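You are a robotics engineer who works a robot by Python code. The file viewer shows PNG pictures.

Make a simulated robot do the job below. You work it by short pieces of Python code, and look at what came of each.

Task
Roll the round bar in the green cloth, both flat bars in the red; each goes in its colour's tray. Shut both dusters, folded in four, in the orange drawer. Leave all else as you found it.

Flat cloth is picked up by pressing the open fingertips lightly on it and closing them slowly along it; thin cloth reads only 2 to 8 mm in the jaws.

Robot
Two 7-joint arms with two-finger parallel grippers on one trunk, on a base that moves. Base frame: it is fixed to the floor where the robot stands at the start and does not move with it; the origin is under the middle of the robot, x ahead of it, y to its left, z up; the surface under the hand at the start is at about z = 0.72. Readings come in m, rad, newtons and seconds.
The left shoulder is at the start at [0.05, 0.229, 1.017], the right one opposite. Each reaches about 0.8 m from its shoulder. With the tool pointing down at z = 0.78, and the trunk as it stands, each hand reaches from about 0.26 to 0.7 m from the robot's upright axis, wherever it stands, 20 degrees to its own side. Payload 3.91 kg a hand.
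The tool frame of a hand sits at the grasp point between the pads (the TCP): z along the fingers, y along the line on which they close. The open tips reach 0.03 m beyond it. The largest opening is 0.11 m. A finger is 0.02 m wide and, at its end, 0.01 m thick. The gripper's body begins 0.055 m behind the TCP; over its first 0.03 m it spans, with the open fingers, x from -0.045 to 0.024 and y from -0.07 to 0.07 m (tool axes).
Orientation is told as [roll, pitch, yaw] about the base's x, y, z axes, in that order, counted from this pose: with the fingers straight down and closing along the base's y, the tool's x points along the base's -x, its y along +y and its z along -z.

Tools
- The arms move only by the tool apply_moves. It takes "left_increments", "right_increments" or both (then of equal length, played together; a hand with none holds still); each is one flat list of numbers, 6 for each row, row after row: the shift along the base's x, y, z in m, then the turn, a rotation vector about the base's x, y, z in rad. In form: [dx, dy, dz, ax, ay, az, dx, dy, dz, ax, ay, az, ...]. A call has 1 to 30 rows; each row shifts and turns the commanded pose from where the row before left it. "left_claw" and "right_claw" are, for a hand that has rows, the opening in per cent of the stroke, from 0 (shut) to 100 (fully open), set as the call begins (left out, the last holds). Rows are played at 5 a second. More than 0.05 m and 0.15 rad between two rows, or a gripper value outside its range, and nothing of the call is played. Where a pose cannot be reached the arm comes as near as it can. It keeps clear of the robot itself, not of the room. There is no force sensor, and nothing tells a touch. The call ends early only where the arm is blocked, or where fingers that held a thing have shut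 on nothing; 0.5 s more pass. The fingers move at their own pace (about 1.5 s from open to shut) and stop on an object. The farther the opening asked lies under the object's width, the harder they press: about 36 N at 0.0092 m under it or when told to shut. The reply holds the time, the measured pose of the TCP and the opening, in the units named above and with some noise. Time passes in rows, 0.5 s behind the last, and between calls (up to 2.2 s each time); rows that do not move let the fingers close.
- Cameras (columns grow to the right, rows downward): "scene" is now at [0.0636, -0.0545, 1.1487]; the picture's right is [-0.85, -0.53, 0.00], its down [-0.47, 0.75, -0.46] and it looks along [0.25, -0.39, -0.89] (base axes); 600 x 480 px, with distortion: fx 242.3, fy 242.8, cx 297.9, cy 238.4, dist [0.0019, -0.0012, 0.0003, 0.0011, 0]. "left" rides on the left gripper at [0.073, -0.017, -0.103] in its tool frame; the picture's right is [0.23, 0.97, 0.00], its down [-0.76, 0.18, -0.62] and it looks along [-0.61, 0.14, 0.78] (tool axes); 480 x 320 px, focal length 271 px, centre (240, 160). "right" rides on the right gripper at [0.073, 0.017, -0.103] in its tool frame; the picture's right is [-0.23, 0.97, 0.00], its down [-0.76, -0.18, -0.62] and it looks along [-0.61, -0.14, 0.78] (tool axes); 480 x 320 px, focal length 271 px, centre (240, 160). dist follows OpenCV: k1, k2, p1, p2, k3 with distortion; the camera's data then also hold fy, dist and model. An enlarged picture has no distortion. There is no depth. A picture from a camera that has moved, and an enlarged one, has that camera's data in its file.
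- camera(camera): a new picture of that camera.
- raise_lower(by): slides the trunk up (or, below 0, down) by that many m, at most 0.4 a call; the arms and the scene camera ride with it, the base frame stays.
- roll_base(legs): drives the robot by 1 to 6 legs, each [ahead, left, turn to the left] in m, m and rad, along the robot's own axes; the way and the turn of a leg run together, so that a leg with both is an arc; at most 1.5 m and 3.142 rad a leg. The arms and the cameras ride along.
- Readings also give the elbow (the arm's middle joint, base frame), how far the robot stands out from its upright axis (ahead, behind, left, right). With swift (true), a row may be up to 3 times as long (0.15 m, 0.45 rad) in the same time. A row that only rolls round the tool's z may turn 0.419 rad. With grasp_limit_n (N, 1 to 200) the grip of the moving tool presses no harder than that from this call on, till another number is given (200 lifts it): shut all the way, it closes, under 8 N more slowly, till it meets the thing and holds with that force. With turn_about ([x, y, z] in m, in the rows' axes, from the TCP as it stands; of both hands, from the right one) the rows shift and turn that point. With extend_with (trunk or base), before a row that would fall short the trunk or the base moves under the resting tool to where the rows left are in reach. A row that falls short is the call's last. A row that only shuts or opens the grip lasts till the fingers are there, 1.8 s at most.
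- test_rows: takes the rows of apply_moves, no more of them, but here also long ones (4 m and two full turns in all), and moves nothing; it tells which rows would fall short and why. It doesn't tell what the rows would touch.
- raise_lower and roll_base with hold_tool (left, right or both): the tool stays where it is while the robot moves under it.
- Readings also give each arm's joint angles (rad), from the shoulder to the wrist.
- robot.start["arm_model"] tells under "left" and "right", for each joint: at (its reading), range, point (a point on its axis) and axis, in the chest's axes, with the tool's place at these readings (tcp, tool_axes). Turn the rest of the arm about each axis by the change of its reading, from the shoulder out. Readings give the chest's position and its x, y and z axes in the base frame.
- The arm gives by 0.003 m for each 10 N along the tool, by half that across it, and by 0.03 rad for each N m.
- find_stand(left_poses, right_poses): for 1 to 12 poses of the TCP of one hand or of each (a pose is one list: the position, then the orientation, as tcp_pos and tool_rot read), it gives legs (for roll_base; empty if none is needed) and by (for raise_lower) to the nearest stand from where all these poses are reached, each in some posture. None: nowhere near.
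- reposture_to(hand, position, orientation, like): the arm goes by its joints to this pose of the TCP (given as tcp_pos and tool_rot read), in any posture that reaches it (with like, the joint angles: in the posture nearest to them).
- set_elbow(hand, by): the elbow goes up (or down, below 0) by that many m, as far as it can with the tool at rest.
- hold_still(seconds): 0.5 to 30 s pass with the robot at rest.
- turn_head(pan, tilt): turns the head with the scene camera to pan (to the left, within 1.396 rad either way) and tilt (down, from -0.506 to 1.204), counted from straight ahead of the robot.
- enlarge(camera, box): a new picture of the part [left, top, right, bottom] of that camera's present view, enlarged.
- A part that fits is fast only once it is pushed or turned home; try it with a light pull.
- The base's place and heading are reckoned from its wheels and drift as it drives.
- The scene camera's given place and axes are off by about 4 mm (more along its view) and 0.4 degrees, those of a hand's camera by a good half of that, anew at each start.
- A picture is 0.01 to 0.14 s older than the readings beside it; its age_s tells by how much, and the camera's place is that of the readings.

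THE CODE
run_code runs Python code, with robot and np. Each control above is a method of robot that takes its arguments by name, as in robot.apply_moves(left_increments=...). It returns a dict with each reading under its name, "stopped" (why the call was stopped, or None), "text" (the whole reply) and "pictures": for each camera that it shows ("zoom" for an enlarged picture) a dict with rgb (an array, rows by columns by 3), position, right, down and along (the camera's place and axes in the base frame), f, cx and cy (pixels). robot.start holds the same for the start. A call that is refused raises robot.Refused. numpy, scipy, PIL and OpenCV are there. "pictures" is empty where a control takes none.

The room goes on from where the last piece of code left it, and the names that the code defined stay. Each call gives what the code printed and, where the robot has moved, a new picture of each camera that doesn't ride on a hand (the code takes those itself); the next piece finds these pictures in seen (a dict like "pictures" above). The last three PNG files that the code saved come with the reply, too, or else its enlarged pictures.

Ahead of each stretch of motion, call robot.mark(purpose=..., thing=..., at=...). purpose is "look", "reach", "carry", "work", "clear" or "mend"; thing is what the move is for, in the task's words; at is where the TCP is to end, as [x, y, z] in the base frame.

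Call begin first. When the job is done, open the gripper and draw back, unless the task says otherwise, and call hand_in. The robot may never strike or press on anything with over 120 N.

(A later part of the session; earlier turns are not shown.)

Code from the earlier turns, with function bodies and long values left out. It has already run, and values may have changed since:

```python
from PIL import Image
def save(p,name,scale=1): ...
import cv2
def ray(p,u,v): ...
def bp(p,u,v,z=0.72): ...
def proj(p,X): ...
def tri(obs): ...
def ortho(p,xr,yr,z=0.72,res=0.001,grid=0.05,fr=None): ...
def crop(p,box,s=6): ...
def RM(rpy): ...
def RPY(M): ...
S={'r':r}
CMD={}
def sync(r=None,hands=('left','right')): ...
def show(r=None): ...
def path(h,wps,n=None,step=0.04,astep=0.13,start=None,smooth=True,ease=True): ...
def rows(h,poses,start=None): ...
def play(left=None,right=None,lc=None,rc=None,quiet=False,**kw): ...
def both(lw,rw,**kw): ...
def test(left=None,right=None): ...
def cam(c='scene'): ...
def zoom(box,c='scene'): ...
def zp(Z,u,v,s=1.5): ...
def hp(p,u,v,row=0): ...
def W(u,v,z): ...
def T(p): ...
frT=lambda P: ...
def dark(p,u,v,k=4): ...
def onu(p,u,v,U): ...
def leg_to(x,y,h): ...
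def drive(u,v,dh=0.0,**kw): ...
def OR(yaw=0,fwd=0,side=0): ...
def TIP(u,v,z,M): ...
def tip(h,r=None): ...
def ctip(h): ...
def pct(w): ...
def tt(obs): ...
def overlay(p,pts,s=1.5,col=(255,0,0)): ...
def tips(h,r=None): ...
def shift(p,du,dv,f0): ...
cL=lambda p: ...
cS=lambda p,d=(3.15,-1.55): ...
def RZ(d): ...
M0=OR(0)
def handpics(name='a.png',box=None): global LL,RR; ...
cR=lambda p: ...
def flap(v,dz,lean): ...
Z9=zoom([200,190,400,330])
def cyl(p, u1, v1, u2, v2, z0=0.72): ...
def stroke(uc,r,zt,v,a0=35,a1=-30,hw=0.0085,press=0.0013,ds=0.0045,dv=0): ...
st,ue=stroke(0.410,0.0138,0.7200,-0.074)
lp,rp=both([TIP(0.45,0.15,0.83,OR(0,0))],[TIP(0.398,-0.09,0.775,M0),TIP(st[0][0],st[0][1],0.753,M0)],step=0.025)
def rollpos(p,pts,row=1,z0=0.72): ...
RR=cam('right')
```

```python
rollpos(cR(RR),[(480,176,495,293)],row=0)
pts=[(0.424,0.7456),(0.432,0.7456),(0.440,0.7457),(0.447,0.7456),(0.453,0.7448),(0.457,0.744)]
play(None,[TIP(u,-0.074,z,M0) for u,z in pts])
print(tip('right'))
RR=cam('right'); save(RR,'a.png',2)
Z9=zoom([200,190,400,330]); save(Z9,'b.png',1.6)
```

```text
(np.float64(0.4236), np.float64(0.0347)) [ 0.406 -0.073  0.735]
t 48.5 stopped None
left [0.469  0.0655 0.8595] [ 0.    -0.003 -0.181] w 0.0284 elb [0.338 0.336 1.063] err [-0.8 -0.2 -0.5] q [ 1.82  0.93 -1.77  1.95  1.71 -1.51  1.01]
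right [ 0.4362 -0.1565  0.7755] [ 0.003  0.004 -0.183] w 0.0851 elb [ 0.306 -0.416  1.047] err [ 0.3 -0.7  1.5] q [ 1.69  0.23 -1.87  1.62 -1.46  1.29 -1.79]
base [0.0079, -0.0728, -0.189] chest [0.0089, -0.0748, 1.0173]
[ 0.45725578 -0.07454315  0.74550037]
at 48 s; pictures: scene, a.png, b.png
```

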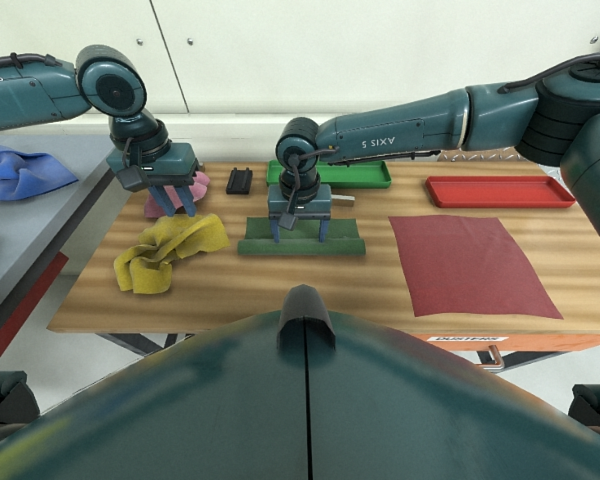

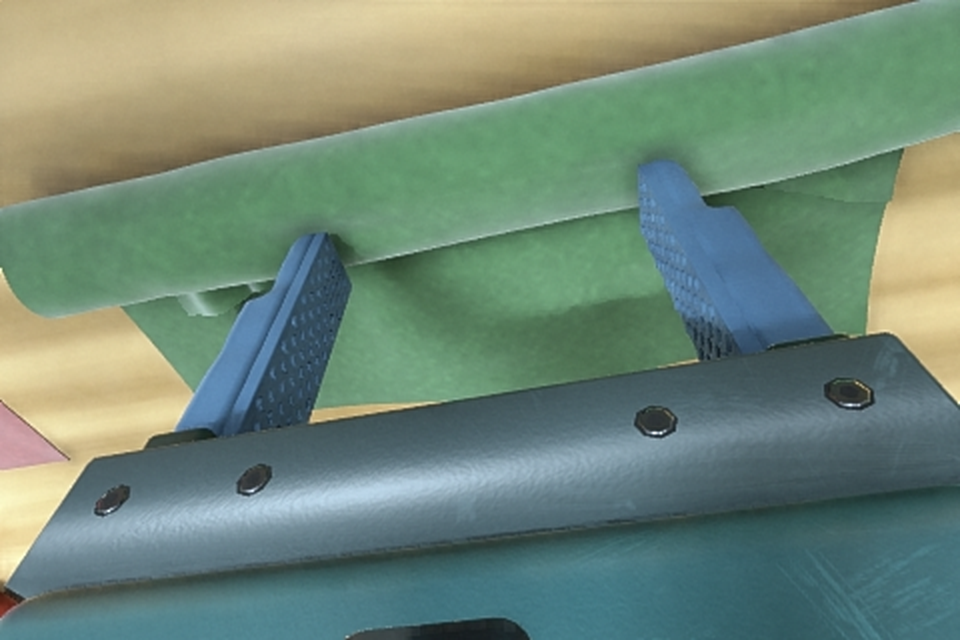

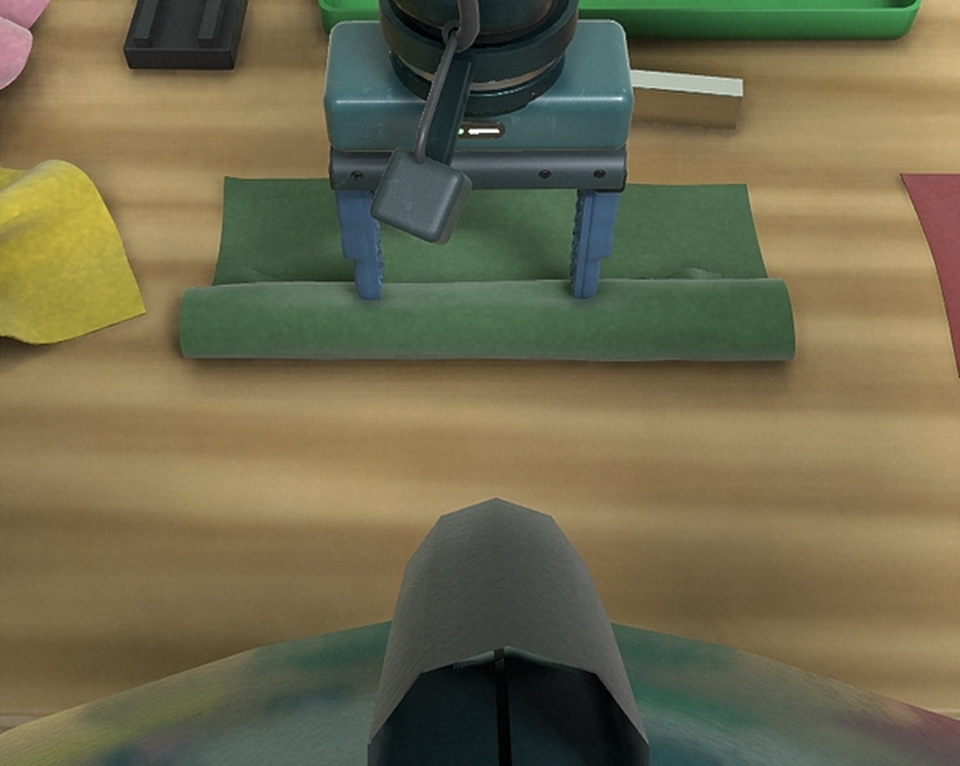

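```python
rollpos(cR(RR),[(480,103,495,232)],row=0)
play(None,path('right',[TIP(0.457,-0.074,0.757,M0),TIP(0.44,-0.074,0.761,M0),TIP(0.425,-0.074,0.756,M0)],step=0.014))
RR=cam('right'); save(RR,'a.png',2)
Z9=zoom([200,190,400,330]); save(Z9,'b.png',1.6)
```

```text
(np.float64(0.4429), np.float64(0.034)) [ 0.426 -0.068  0.735]
t 49.6 stopped None
left [0.4691 0.0655 0.8595] [-0.002 -0.003 -0.181] w 0.0284 elb [0.338 0.336 1.063] err [-0.7 -0.2 -0.5] q [ 1.82  0.93 -1.77  1.95  1.71 -1.51  1.01]
right [ 0.4042 -0.1507  0.7858] [-0.002  0.    -0.183] w 0.0851 elb [ 0.303 -0.422  1.056] err [-0.3 -0.7 -0.2] q [ 1.72  0.25 -1.86  1.75 -1.47  1.3  -1.68]
base [0.0079, -0.0728, -0.189] chest [0.009, -0.0747, 1.0173]
at 50 s; pictures: scene, a.png, b.png
```

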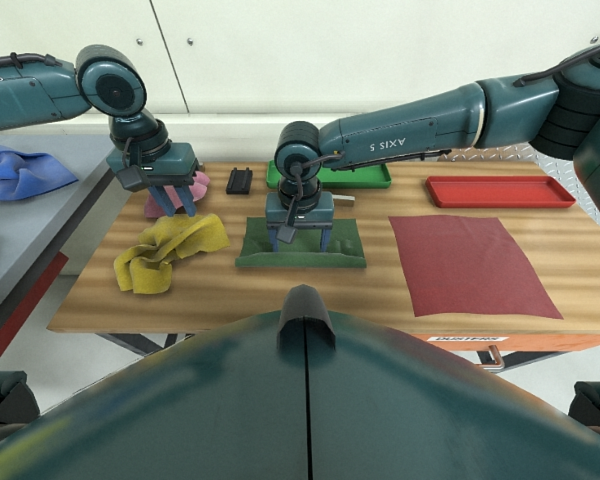

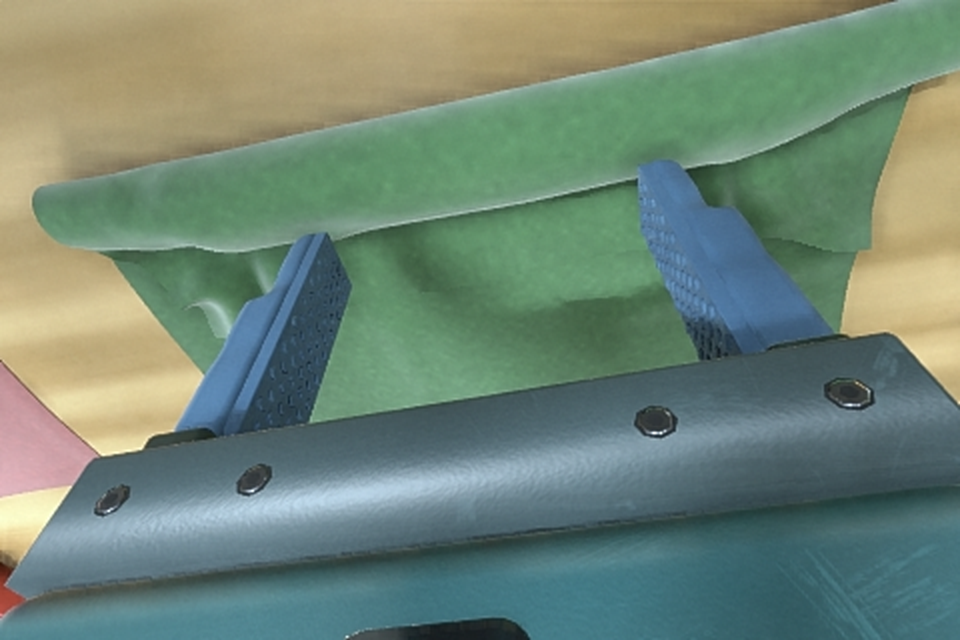

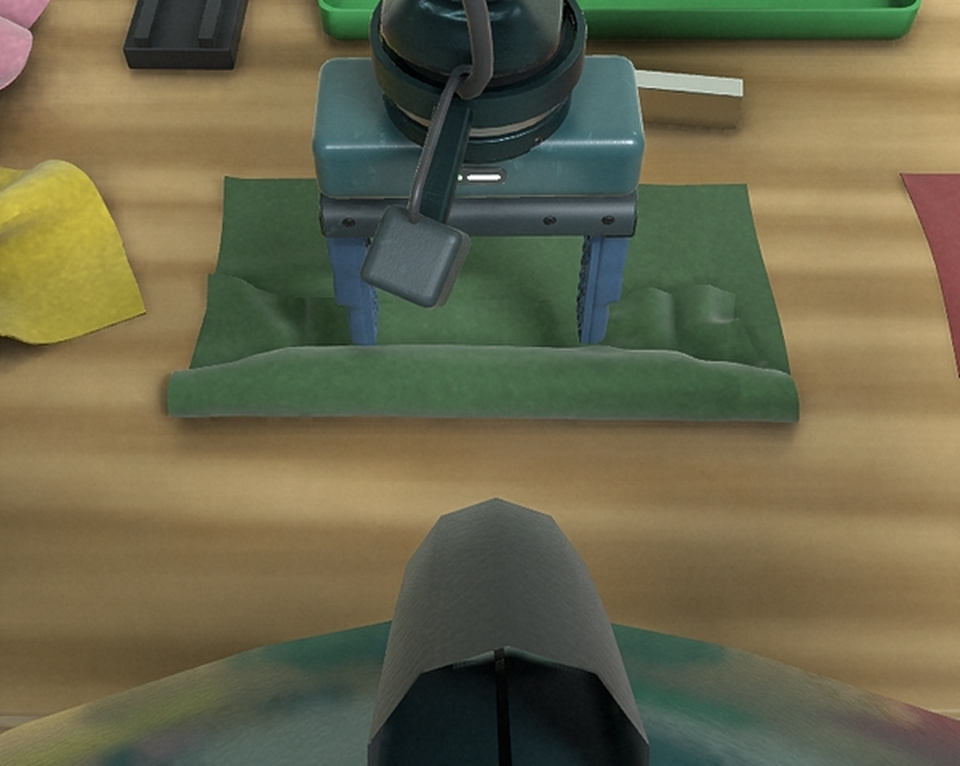

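```python
rollpos(cR(RR),[(480,95,497,208)],row=0)
for x,(a,b) in ((330,(416,346)),(500,(418,346)),(650,(420,350))):
    p,u1,v1=zp(Z9,x,a,1.6);p,u2,v2=zp(Z9,x,b,1.6); print(cyl(p,u1,v1,u2,v2))
U0=0.408
ZO={'right':0.0,'left':-0.0023}; VV={'right':-0.148,'left':0.0}
def topz(s): return 0.7466+np.interp(s,[0,0.008,0.018,0.05,0.06,0.095,0.105,0.2],[0,0,0.0017,0.0017,0.0026,0.0026,0.0036,0.004])
def rad(s): return 0.0135+0.002*min(s/0.14,1)
def contact(h,s,s0,a0=30,hw=0.0085,press=0.0016):
    r=rad(s0); a0=np.deg2rad(a0); q=s-s0
    if q<r*a0: a=a0-q/r; off=hw
    elif q<r*a0+2*hw: a=0; off=hw-(q-r*a0)
    else: a=-(q-r*a0-2*hw)/r; off=-hw
    return np.array([U0+s-r*np.sin(a)-off,VV[h],topz(s)-r*(1-np.cos(a))-press+ZO[h]])
SL=0.029
def gait(h,s0,first=False):
    """one stroke by hand h from s0; the other hand lifts, comes back and sets down for the next stroke"""
    o='left' if h=='right' else 'right'
    A=[contact(h,s0,s0)]+[contact(h,s0+SL*k/5,s0) for k in range(1,6)]; A+= [A[-1]]
    nx=contact(o,s0+SL,s0+SL); cur=ctip(o)
    up=nx[2]+0.014
    B=[np.array([cur[0],VV[o],up-0.003])]+[np.array([cur[0]+(nx[0]-cur[0])*f,VV[o],up]) for f in (0.25,0.5,0.75)]+[nx+[0,0,0.011],nx+[0,0,0.005],nx]
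    return {h:[TIP(*p,M0) for p in A],o:[TIP(*p,M0) for p in B]}
c0=contact('right',0,0); print(c0,contact('right',SL,0),contact('left',SL,SL))
lp,rp=both([TIP(0.43,0.05,0.785,M0),TIP(0.415,0.0,0.762,M0)],[TIP(0.405,-0.125,0.759,M0),TIP(c0[0],c0[1],0.752,M0)],step=0.03)
print(test(lp,rp))
```

```text
(np.float64(0.4105), np.float64(0.0316)) [ 0.394 -0.069  0.735]
(np.float64(0.4101), np.float64(0.0306))
(np.float64(0.4089), np.float64(0.0314))
(np.float64(0.4073), np.float64(0.0305))
[ 0.39275    -0.148       0.74319134] [ 0.45032247 -0.148       0.74580927] [0.42154286 0.         0.74253584]
every row is in reach
at 50 s; pictures: scene
```

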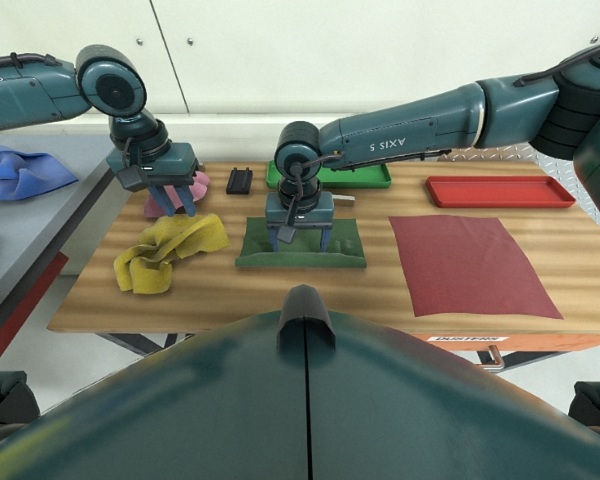

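```python
robot.mark(purpose="mend",thing="roll the round bar in the green cloth",at=list(TIP(*c0,M0)[0]))
play(lp+[lp[-1]],rp+[TIP(*c0,M0)],lc=pct(0.05),rc=pct(0.05),quiet=True)
robot.mark(purpose="work",thing="roll the round bar in the green cloth",at=list(TIP(0.55,-0.148,0.748,M0)[0]))
g=gait('right',0); play(g['left'],g['right'])
print(tip('left'),tip('right'))
handpics('a.png')
Z9=zoom([200,190,400,330]); save(Z9,'b.png',1.6)
```

```text
t 53.6 stopped None
left [ 0.4139 -0.0764  0.7734] [ 0.002 -0.005 -0.182] w 0.0505 elb [0.402 0.216 1.032] err [-0.6  0.2  0.9] q [ 1.64  0.49 -1.83  1.91  1.55 -1.34  1.42]
right [ 0.4154 -0.2284  0.776 ] [-0.002  0.002 -0.183] w 0.0502 elb [ 0.274 -0.477  1.056] err [-0.5 -1.   0.2] q [ 1.73  0.45 -1.93  1.8  -1.48  1.26 -1.84]
base [0.0079, -0.0728, -0.189] chest [0.0088, -0.0747, 1.0171]
[4.21042060e-01 1.41339653e-04 7.43400435e-01] [ 0.44992688 -0.14917575  0.74600012]
at 54 s; pictures: scene, a.png, b.png
```

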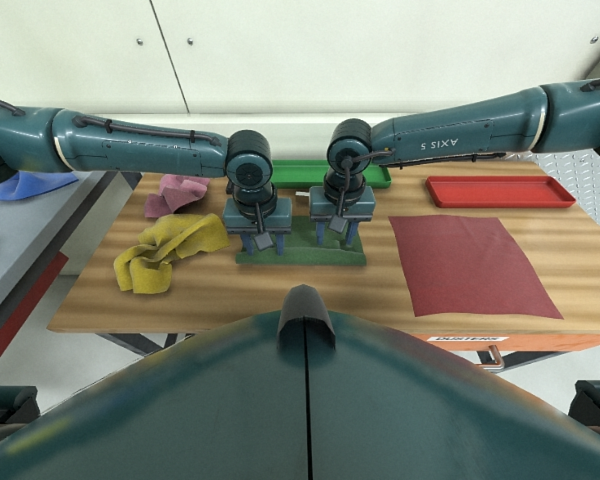

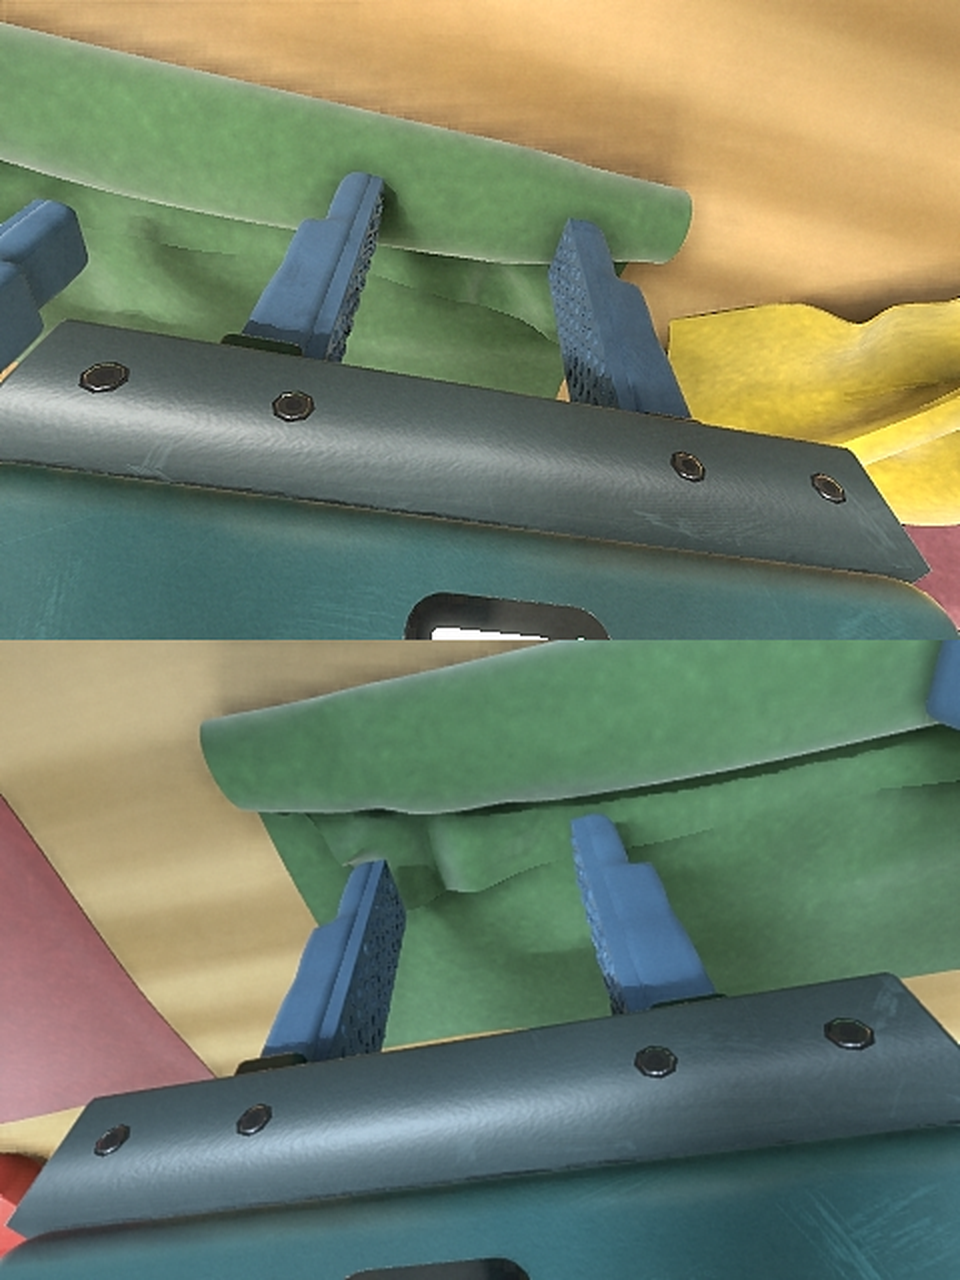

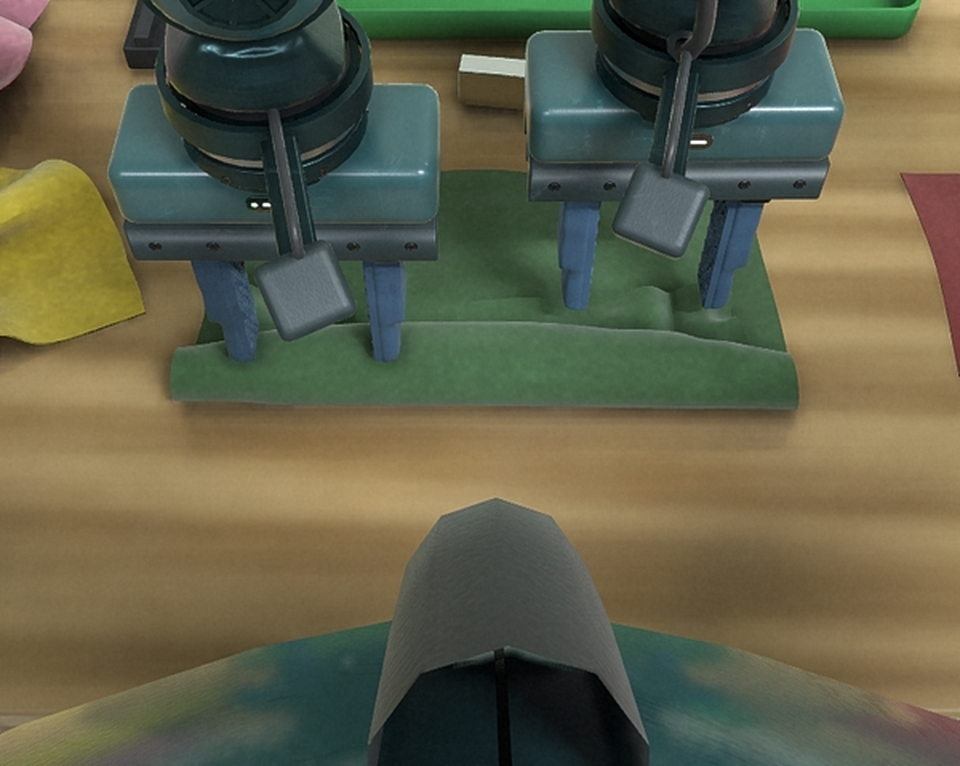

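```python
def barpos(r=0.0138,vs=(-0.02,-0.075,-0.13),col='g',z0=0.7205):
    Z=zoom([230,190,380,310]); out=[]
    for v in vs:
        us=np.arange(0.35,0.60,0.0003); P=np.array([W(u,v,0.735) for u in us]); uv=proj(Z,P)
        c=cv2.remap(Z['rgb'],uv[None,:,0].astype(np.float32),uv[None,:,1].astype(np.float32),cv2.INTER_LINEAR)[0].astype(float)
        m=(c[:,1]>c[:,0]*1.12)&(c[:,1]>c[:,2]*1.1)
        i=np.argmax(m); o=T(Z['position']); d=np.array([us[i]-o[0],0.735-o[2]]); d/=np.linalg.norm(d)
        n=np.array([-d[1],d[0]])
        uc=o[0]+(r-n[1]*(z0+r-o[2]))/n[0]
        out.append(round(uc,4))
    return out
print(barpos())
def topz(s): return 0.7458+np.interp(s,[0,0.03,0.06,0.1,0.2],[0,0,0.001,0.002,0.003])
ub=np.mean(barpos()); s1=ub-U0+0.006
nx=contact('right',s1,s1,a0=25); cur=ctip('right')
Lp=[np.array([0.4215+0.012*k/6,0.0,0.7418-0.0003*(k==6)]) for k in (1,2,3,4,5,6,6)]
Rp=[np.array([cur[0],-0.148,0.754])]+[np.array([cur[0]+(nx[0]-cur[0])*f,-0.148,0.757]) for f in (0.3,0.6,0.85)]+[nx+[0,0,0.011],nx+[0,0,0.005],nx]
play([TIP(*p,M0) for p in Lp],[TIP(*p,M0) for p in Rp])
print(tip('left'),tip('right'),barpos(),U0+s1)
Z9=zoom([200,190,400,330]); save(Z9,'b.png',1.6)
```

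```text
[np.float64(0.4154), np.float64(0.4148), np.float64(0.4135)]
t 55.3 stopped None
left [ 0.4265 -0.079   0.7734] [-0.002 -0.003 -0.181] w 0.0505 elb [0.403 0.213 1.03 ] err [ 0.2 -0.2  1.9] q [ 1.64  0.48 -1.82  1.86  1.56 -1.34  1.38]
right [ 0.3728 -0.2199  0.773 ] [-0.002  0.002 -0.183] w 0.0502 elb [ 0.269 -0.485  1.057] err [ 0.1 -0.5  0.1] q [ 1.74  0.48 -1.94  1.96 -1.54  1.25 -1.69]
base [0.0079, -0.0728, -0.189] chest [0.0088, -0.0747, 1.017]
[ 4.33844890e-01 -2.45796454e-04  7.43400195e-01] [ 0.40649155 -0.14855805  0.74300012] [np.float64(0.4224), np.float64(0.4209), np.float64(0.4197)] 0.4206666666666667
at 55 s; pictures: scene, b.png
```

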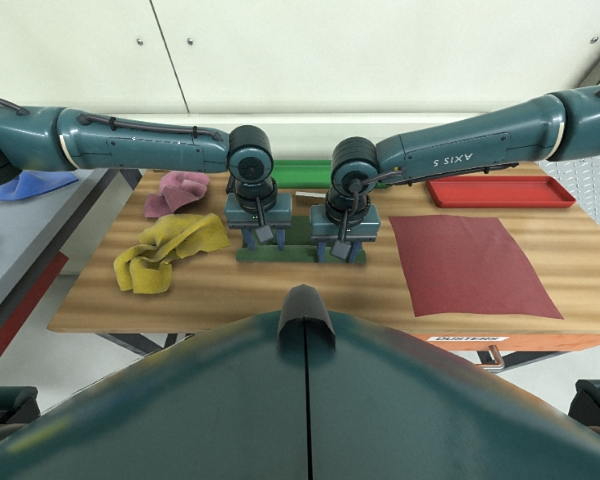

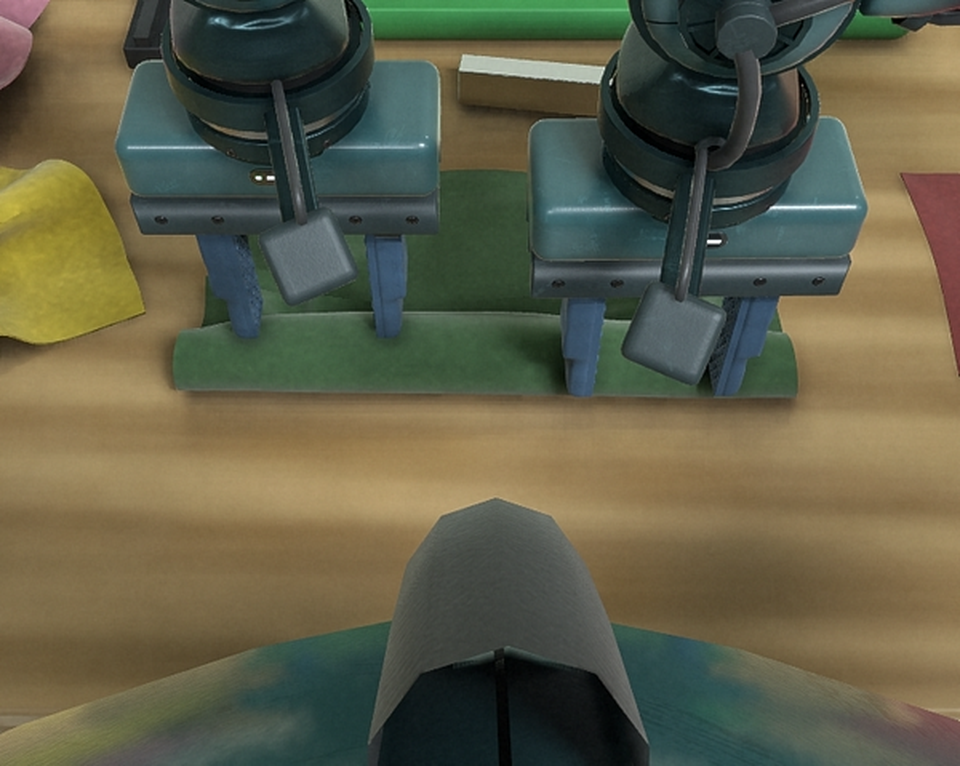

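```python
SL=0.025
def topz(s): return 0.7458+np.interp(s,[0,0.04,0.07,0.11,0.2],[0,0,0.001,0.002,0.003])
def gait(h,s0,a0=22,press=0.002,SL=0.025):
    o='left' if h=='right' else 'right'
    kw=dict(a0=a0,press=press)
    A=[contact(h,s0+SL*k/5,s0,**kw) for k in range(0,6)]; A+= [A[-1]]*2
    nx=contact(o,s0+SL,s0+SL,**kw); cur=ctip(o)
    up=nx[2]+0.014
    B=[cur,np.array([cur[0],VV[o],up-0.003])]+[np.array([cur[0]+(nx[0]-cur[0])*f,VV[o],up]) for f in (0.25,0.5,0.75)]+[nx+[0,0,0.011],nx+[0,0,0.005],nx]
    return {h:[TIP(*p,M0) for p in A],o:[TIP(*p,M0) for p in B]}
s=np.mean(barpos())+0.0035-U0
g=gait('right',s); play(g['left'],g['right'])
print(tip('left'),tip('right'),barpos(),U0+s+SL)
Z9=zoom([200,190,400,330]); save(Z9,'b.png',1.6)
```

```text
t 57.2 stopped None
left [ 0.427  -0.0797  0.7724] [ 0.    -0.005 -0.181] w 0.0505 elb [0.403 0.211 1.034] err [-1.4 -0.5  1.9] q [ 1.65  0.48 -1.84  1.86  1.57 -1.33  1.38]
right [ 0.4263 -0.2297  0.7773] [ 0.007  0.    -0.183] w 0.0502 elb [ 0.275 -0.476  1.055] err [ 0.3 -0.5  3.7] q [ 1.73  0.44 -1.92  1.75 -1.48  1.26 -1.87]
base [0.0079, -0.0727, -0.189] chest [0.0087, -0.0748, 1.0165]
[ 0.43452366 -0.00078319  0.74240037] [ 0.46094172 -0.14820349  0.74730073] [np.float64(0.4417), np.float64(0.4466), np.float64(0.449)] 0.4494
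at 58 s; pictures: scene, b.png
```

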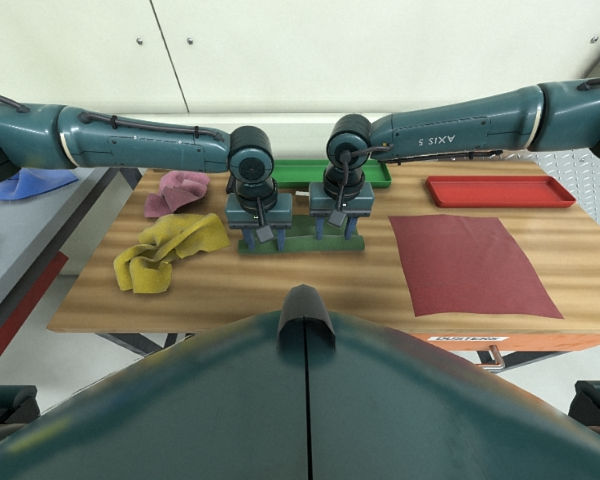

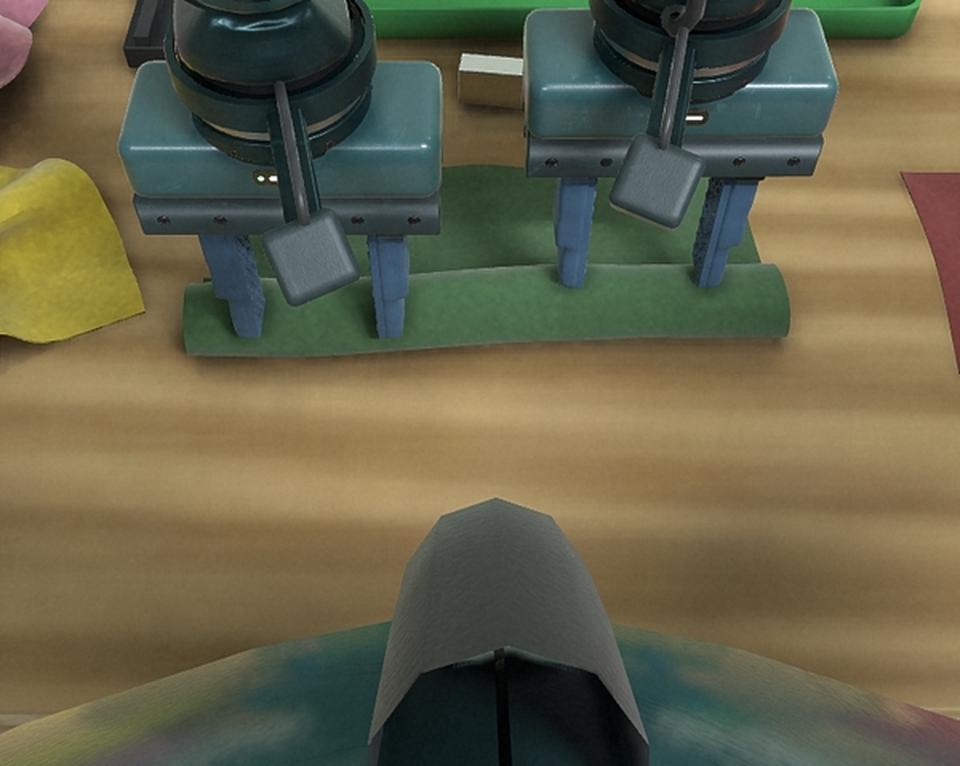

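```python
s=s+SL
g=gait('left',s); play(g['left'],g['right'])
print(tip('left'),tip('right'),barpos(),U0+s+SL)
Z9=zoom([200,190,400,330]); save(Z9,'b.png',1.6)
```

```text
t 59.4 stopped None
left [ 0.4768 -0.0888  0.7737] [-0.002 -0.005 -0.181] w 0.0505 elb [0.406 0.197 1.028] err [-0.6 -0.6  1.6] q [ 1.63  0.43 -1.81  1.65  1.6  -1.35  1.22]
right [ 0.4256 -0.2301  0.7742] [-0.002  0.002 -0.182] w 0.0502 elb [ 0.276 -0.475  1.053] err [-0.3 -0.9  0.6] q [ 1.72  0.44 -1.92  1.75 -1.48  1.27 -1.87]
base [0.0079, -0.0728, -0.189] chest [0.0091, -0.0749, 1.0164]
[ 4.85148261e-01 -7.42583882e-04  7.43700435e-01] [ 0.46026604 -0.14899407  0.74420012] [np.float64(0.472), np.float64(0.4729), np.float64(0.4763)] 0.47440000000000004
at 59 s; pictures: scene, b.png
```

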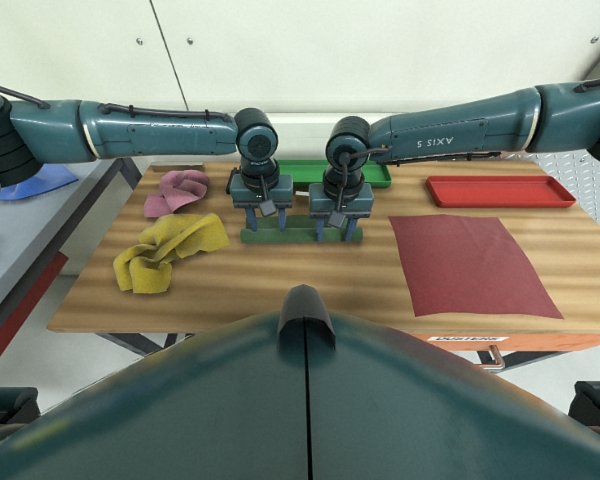

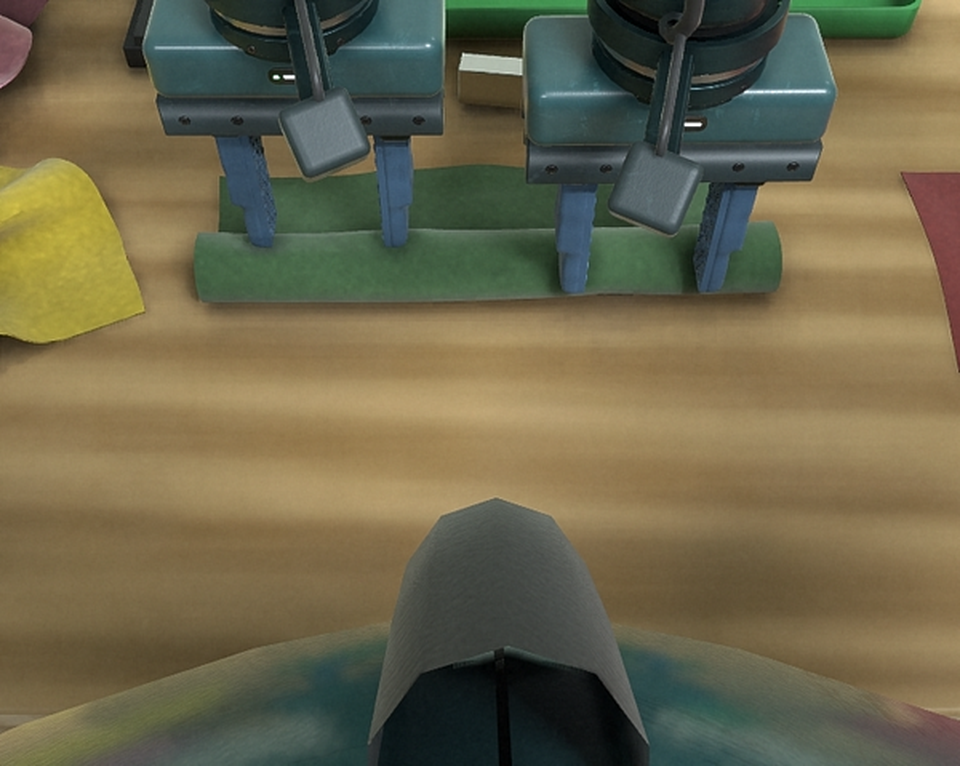

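```python
s=s+SL+0.002
g=gait('right',s,press=0.0026); play(g['left'],g['right'],quiet=True)
b=barpos(); print(tip('left'),ctip('left'),tip('right'),ctip('right'),b,U0+s+SL)
if abs(np.mean(b)+0.002-(U0+s+SL))<0.005:
    s=s+SL
    g=gait('left',s,press=0.0026); play(g['left'],g['right'],quiet=True)
    print(tip('left'),ctip('left'),tip('right'),ctip('right'),barpos(),U0+s+SL)
Z9=zoom([220,180,380,290]); save(Z9,'b.png',1.6)
handpics('a.png')
```

```text
[ 0.4868305  -0.00092201  0.74260043] [4.87342979e-01 4.93797181e-18 7.41404824e-01] [ 0.51217438 -0.1481522   0.74760037] [ 0.51232962 -0.148       0.74457967] [np.float64(0.4999), np.float64(0.5002), np.float64(0.5021)] 0.5014
[ 5.36822866e-01 -2.77727857e-04  7.43800075e-01] [ 5.37194791e-01 -5.68142840e-18  7.42814762e-01] [ 0.51140583 -0.1485459   0.7459    ] [ 0.51220919 -0.148       0.74418715] [np.float64(0.5244), np.float64(0.5247), np.float64(0.5269)] 0.5264000000000001
at 63 s; pictures: scene, b.png, a.png
```

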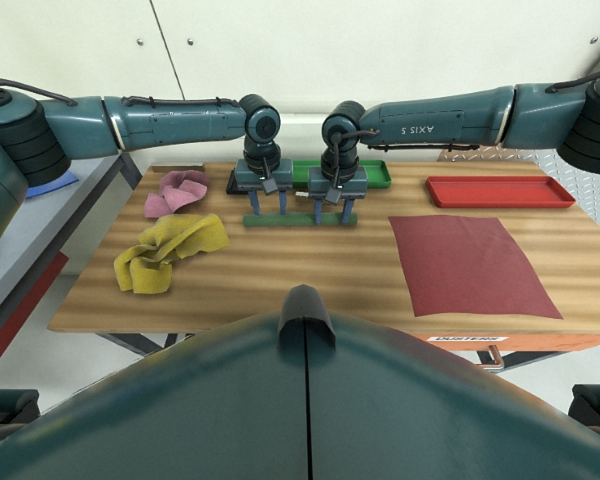

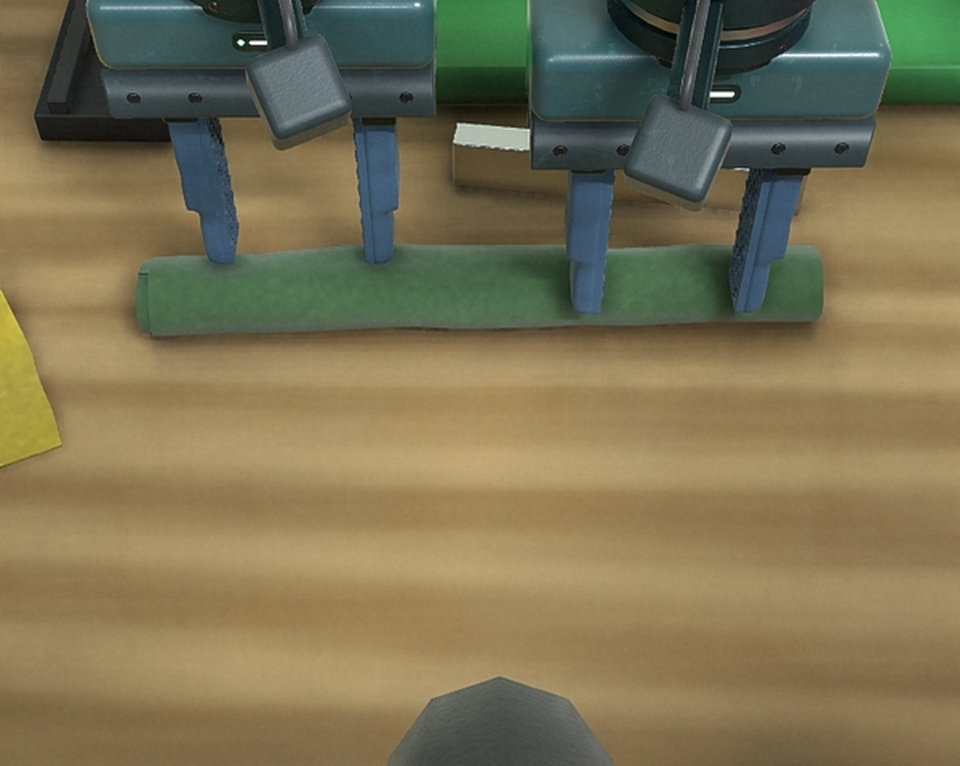

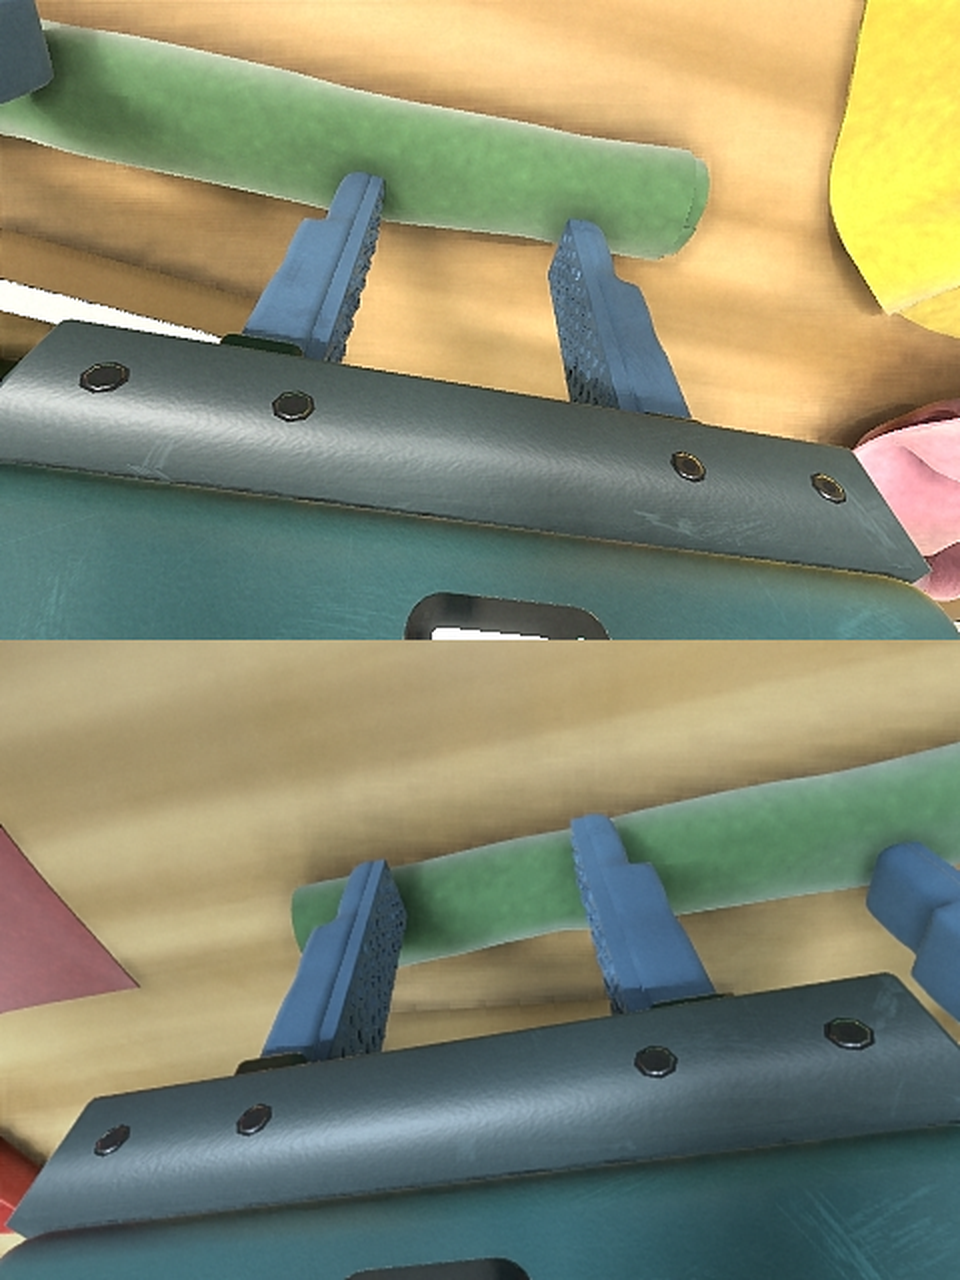

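```python
s=s+SL
A=[contact('right',s+0.0148*k/4,s,a0=22,press=0.002) for k in range(0,5)]
cur=ctip('left')
lp=[CMD['left']]+path('left',[TIP(cur[0],0.002,0.765,M0),TIP(0.50,0.13,0.83,OR(-15))],step=0.03)
play(lp,[TIP(*p,M0) for p in A],quiet=True)
print(barpos(),tip('right'),A[-1])
robot.mark(purpose="reach",thing="green roll",at=list(TIP(0.541,-0.074,0.725,OR(-90,8))[0]))
rp=[TIP(A[-1][0],-0.148,0.7495,M0)]
rp+=path('right',[TIP(A[-1][0],-0.146,0.763,M0),TIP(0.535,-0.11,0.775,OR(-45,4)),TIP(0.537,-0.074,0.765,OR(-90,8))],start=rp[-1],astep=0.135)
play(None,rp,rc=pct(0.055))
print(barpos(vs=(0.0,0.03,-0.17)))
Z9=zoom([220,180,380,290]); save(Z9,'b.png',1.6)
RR=cam('right'); save(RR,'a.png',2)
```

```text
[np.float64(0.5336), np.float64(0.5376), np.float64(0.5416)] [ 0.54185131 -0.14811807  0.74820013] [ 0.54166691 -0.148       0.74605778]
t 69.0 stopped None
left [0.5149 0.0369 0.8594] [-0.002  0.002 -0.44 ] w 0.0505 elb [0.366 0.297 1.06 ] err [-0.4 -0.1 -0.6] q [ 1.77  0.78 -1.74  1.72  1.71 -1.53  0.68]
right [ 0.5104 -0.17    0.795 ] [ 0.141 -0.003 -1.754] w 0.0551 elb [ 0.31  -0.394  1.07 ] err [-0.1 -0.4  0.3] q [ 1.77  0.15 -1.96  1.41 -1.45  1.21 -0.35]
base [0.0079, -0.0728, -0.189] chest [0.0093, -0.0748, 1.0156]
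[np.float64(0.5337), np.float64(0.5343), np.float64(0.5423)]
at 69 s; pictures: scene, b.png, a.png
```

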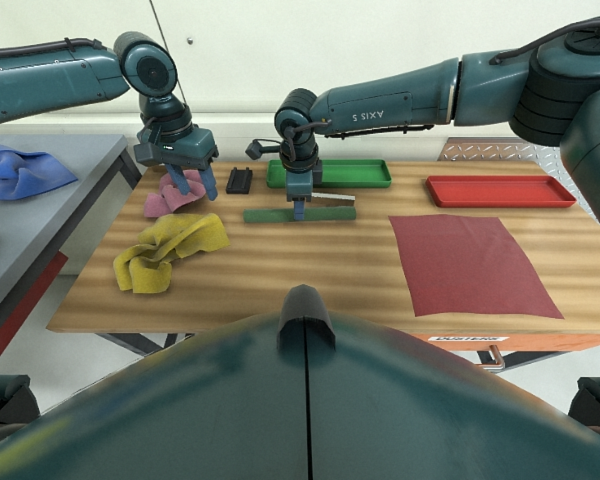

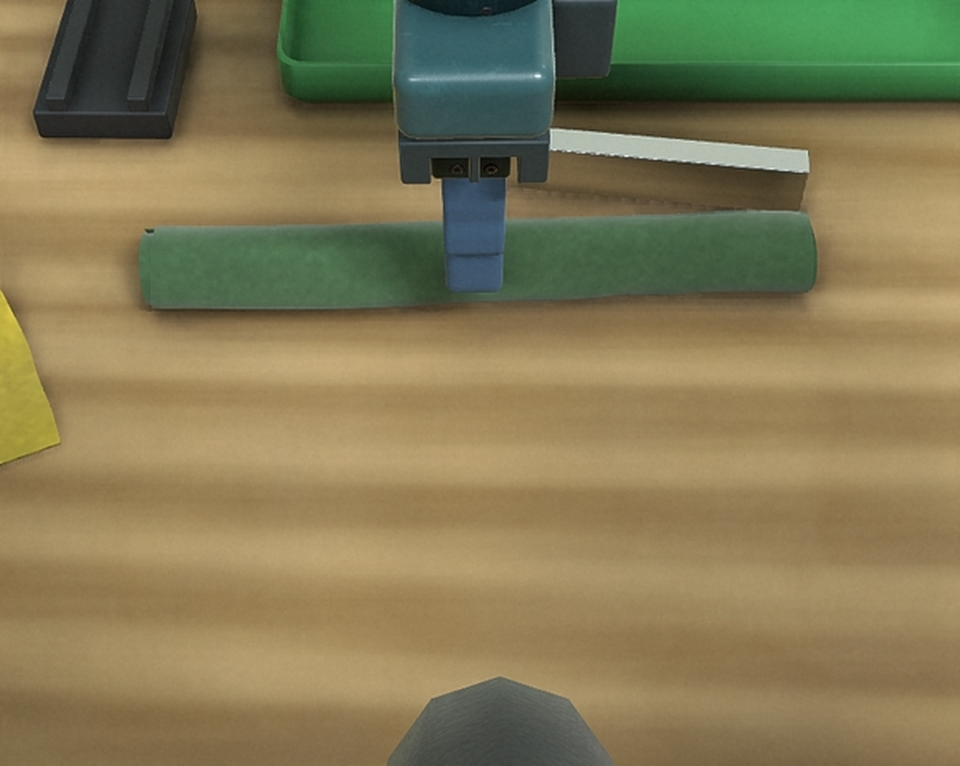

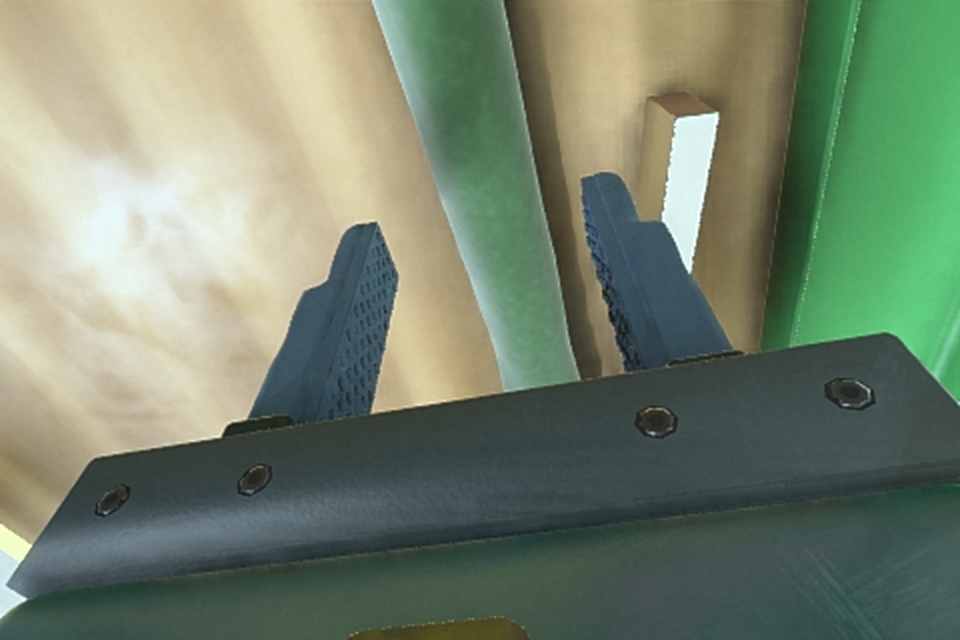

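```python
Rc=cR(RR)
for a,b in (((374,5),(505,5)),((424,160),(534,160)),((492,350),(574,350))):
    A_=T(bp(*hp(Rc,*a),0.7345));B_=T(bp(*hp(Rc,*b),0.7345)); print(A_.round(4),B_.round(4),((A_+B_)/2).round(4))
print('ends',T(bp(*zp(Z9,140,270,1.6),0.735)),T(bp(*zp(Z9,817,255,1.6),0.735)))
print('tray',[T(bp(*hp(Rc,*uv),0.72)).round(4) for uv in [(805,0),(762,345)]],[T(bp(*hp(Rc,*uv),0.742)).round(4) for uv in [(858,0),(793,340)]])
print('flat1',[T(bp(*hp(Rc,*uv),0.743)).round(4) for uv in [(675,117),(718,112)]])
```

```text
[ 0.5234 -0.0175  0.7345] [ 0.557  -0.026   0.7345] [ 0.5402 -0.0217  0.7345]
[ 0.5235 -0.0606  0.7345] [ 0.5569 -0.0703  0.7345] [ 0.5402 -0.0655  0.7345]
[ 0.5263 -0.1426  0.7345] [ 0.5587 -0.1544  0.7345] [ 0.5425 -0.1485  0.7345]
ends [0.53481007 0.0579049  0.735     ] [ 0.54183229 -0.21626626  0.735     ]
tray [array([ 0.6511, -0.0502,  0.72  ]), array([ 0.6494, -0.1968,  0.72  ])] [array([ 0.6523, -0.048 ,  0.742 ]), array([ 0.6487, -0.1747,  0.742 ])]
flat1 [array([ 0.5995, -0.0658,  0.743 ]), array([ 0.6127, -0.068 ,  0.743 ])]
at 69 s; pictures: none, as the robot has not moved
```

```python
Mg=OR(-89,9)
play(None,path('right',[TIP(0.5415,-0.075,0.7275,Mg)],step=0.014),quiet=True)
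print(tip('right'))
play(None,[CMD['right']],rc=0,quiet=True)
print(S['r']['right_gripper_width'])
robot.mark(purpose="carry",thing="green roll",at=list(TIP(0.707,-0.158,0.731,OR(-90,16))[0]))
play(None,path('right',[TIP(0.545,-0.076,0.755,Mg),TIP(0.59,-0.10,0.785,OR(-89.5,11))],step=0.025))
Z9=zoom([220,150,400,270]); save(Z9,'b.png',1.6)
RR=cam('right'); save(RR,'a.png',2)
```

```text
[ 0.5416665  -0.0756466   0.72696935]
0.0267
t 72.9 stopped None
left [0.5152 0.0367 0.8591] [-0.002  0.002 -0.44 ] w 0.0505 elb [0.366 0.297 1.06 ] err [-0.1 -0.3 -0.9] q [ 1.77  0.78 -1.74  1.72  1.71 -1.53  0.68]
right [ 0.5563 -0.2048  0.8137] [ 0.192  0.002 -1.745] w 0.0267 elb [ 0.308 -0.401  1.068] err [-0.1 -0.3 -0.7] q [ 1.76  0.18 -1.93  1.26 -1.45  1.22 -0.52]
base [0.0079, -0.0728, -0.189] chest [0.0098, -0.075, 1.0156]
at 73 s; pictures: scene, b.png, a.png
```

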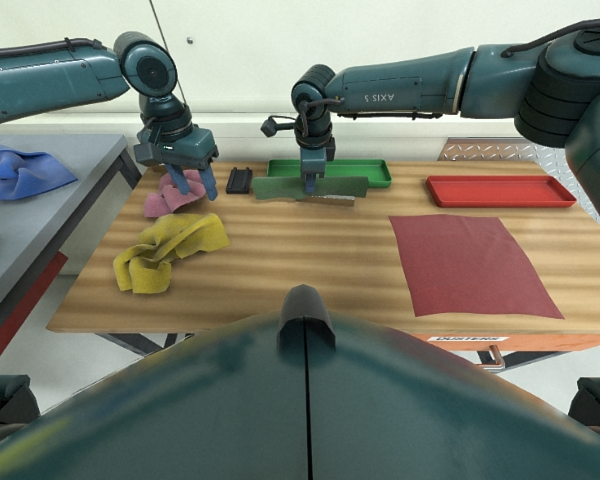

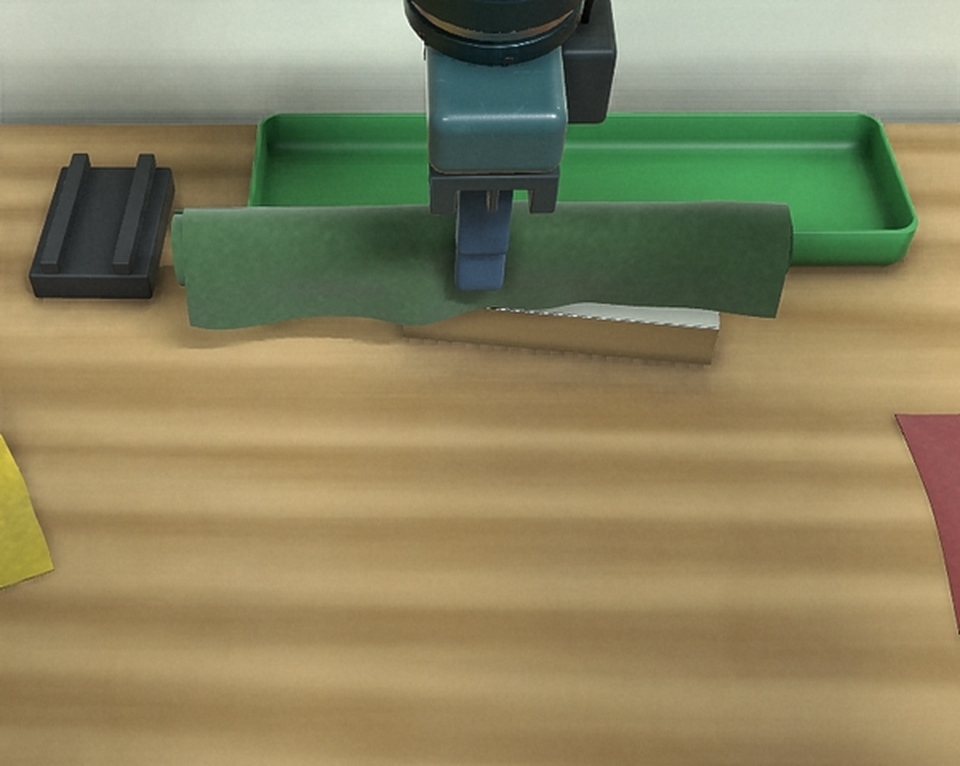

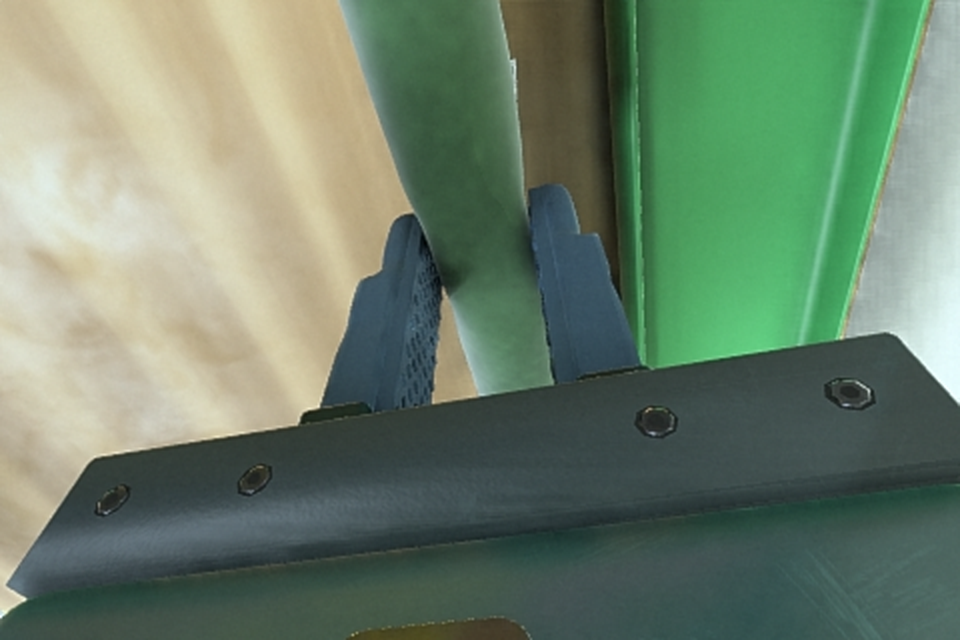

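```python
wp=[TIP(0.68,-0.145,0.788,OR(-90,16)),TIP(0.728,-0.157,0.768,OR(-90,20)),TIP(0.722,-0.157,0.747,OR(-90,19)),TIP(0.706,-0.157,0.7335,OR(-90,16))]
rp=path('right',wp,step=0.018)
print(len(rp),test(None,rp))
```

```text
12 every row is in reach
at 73 s; pictures: scene
```

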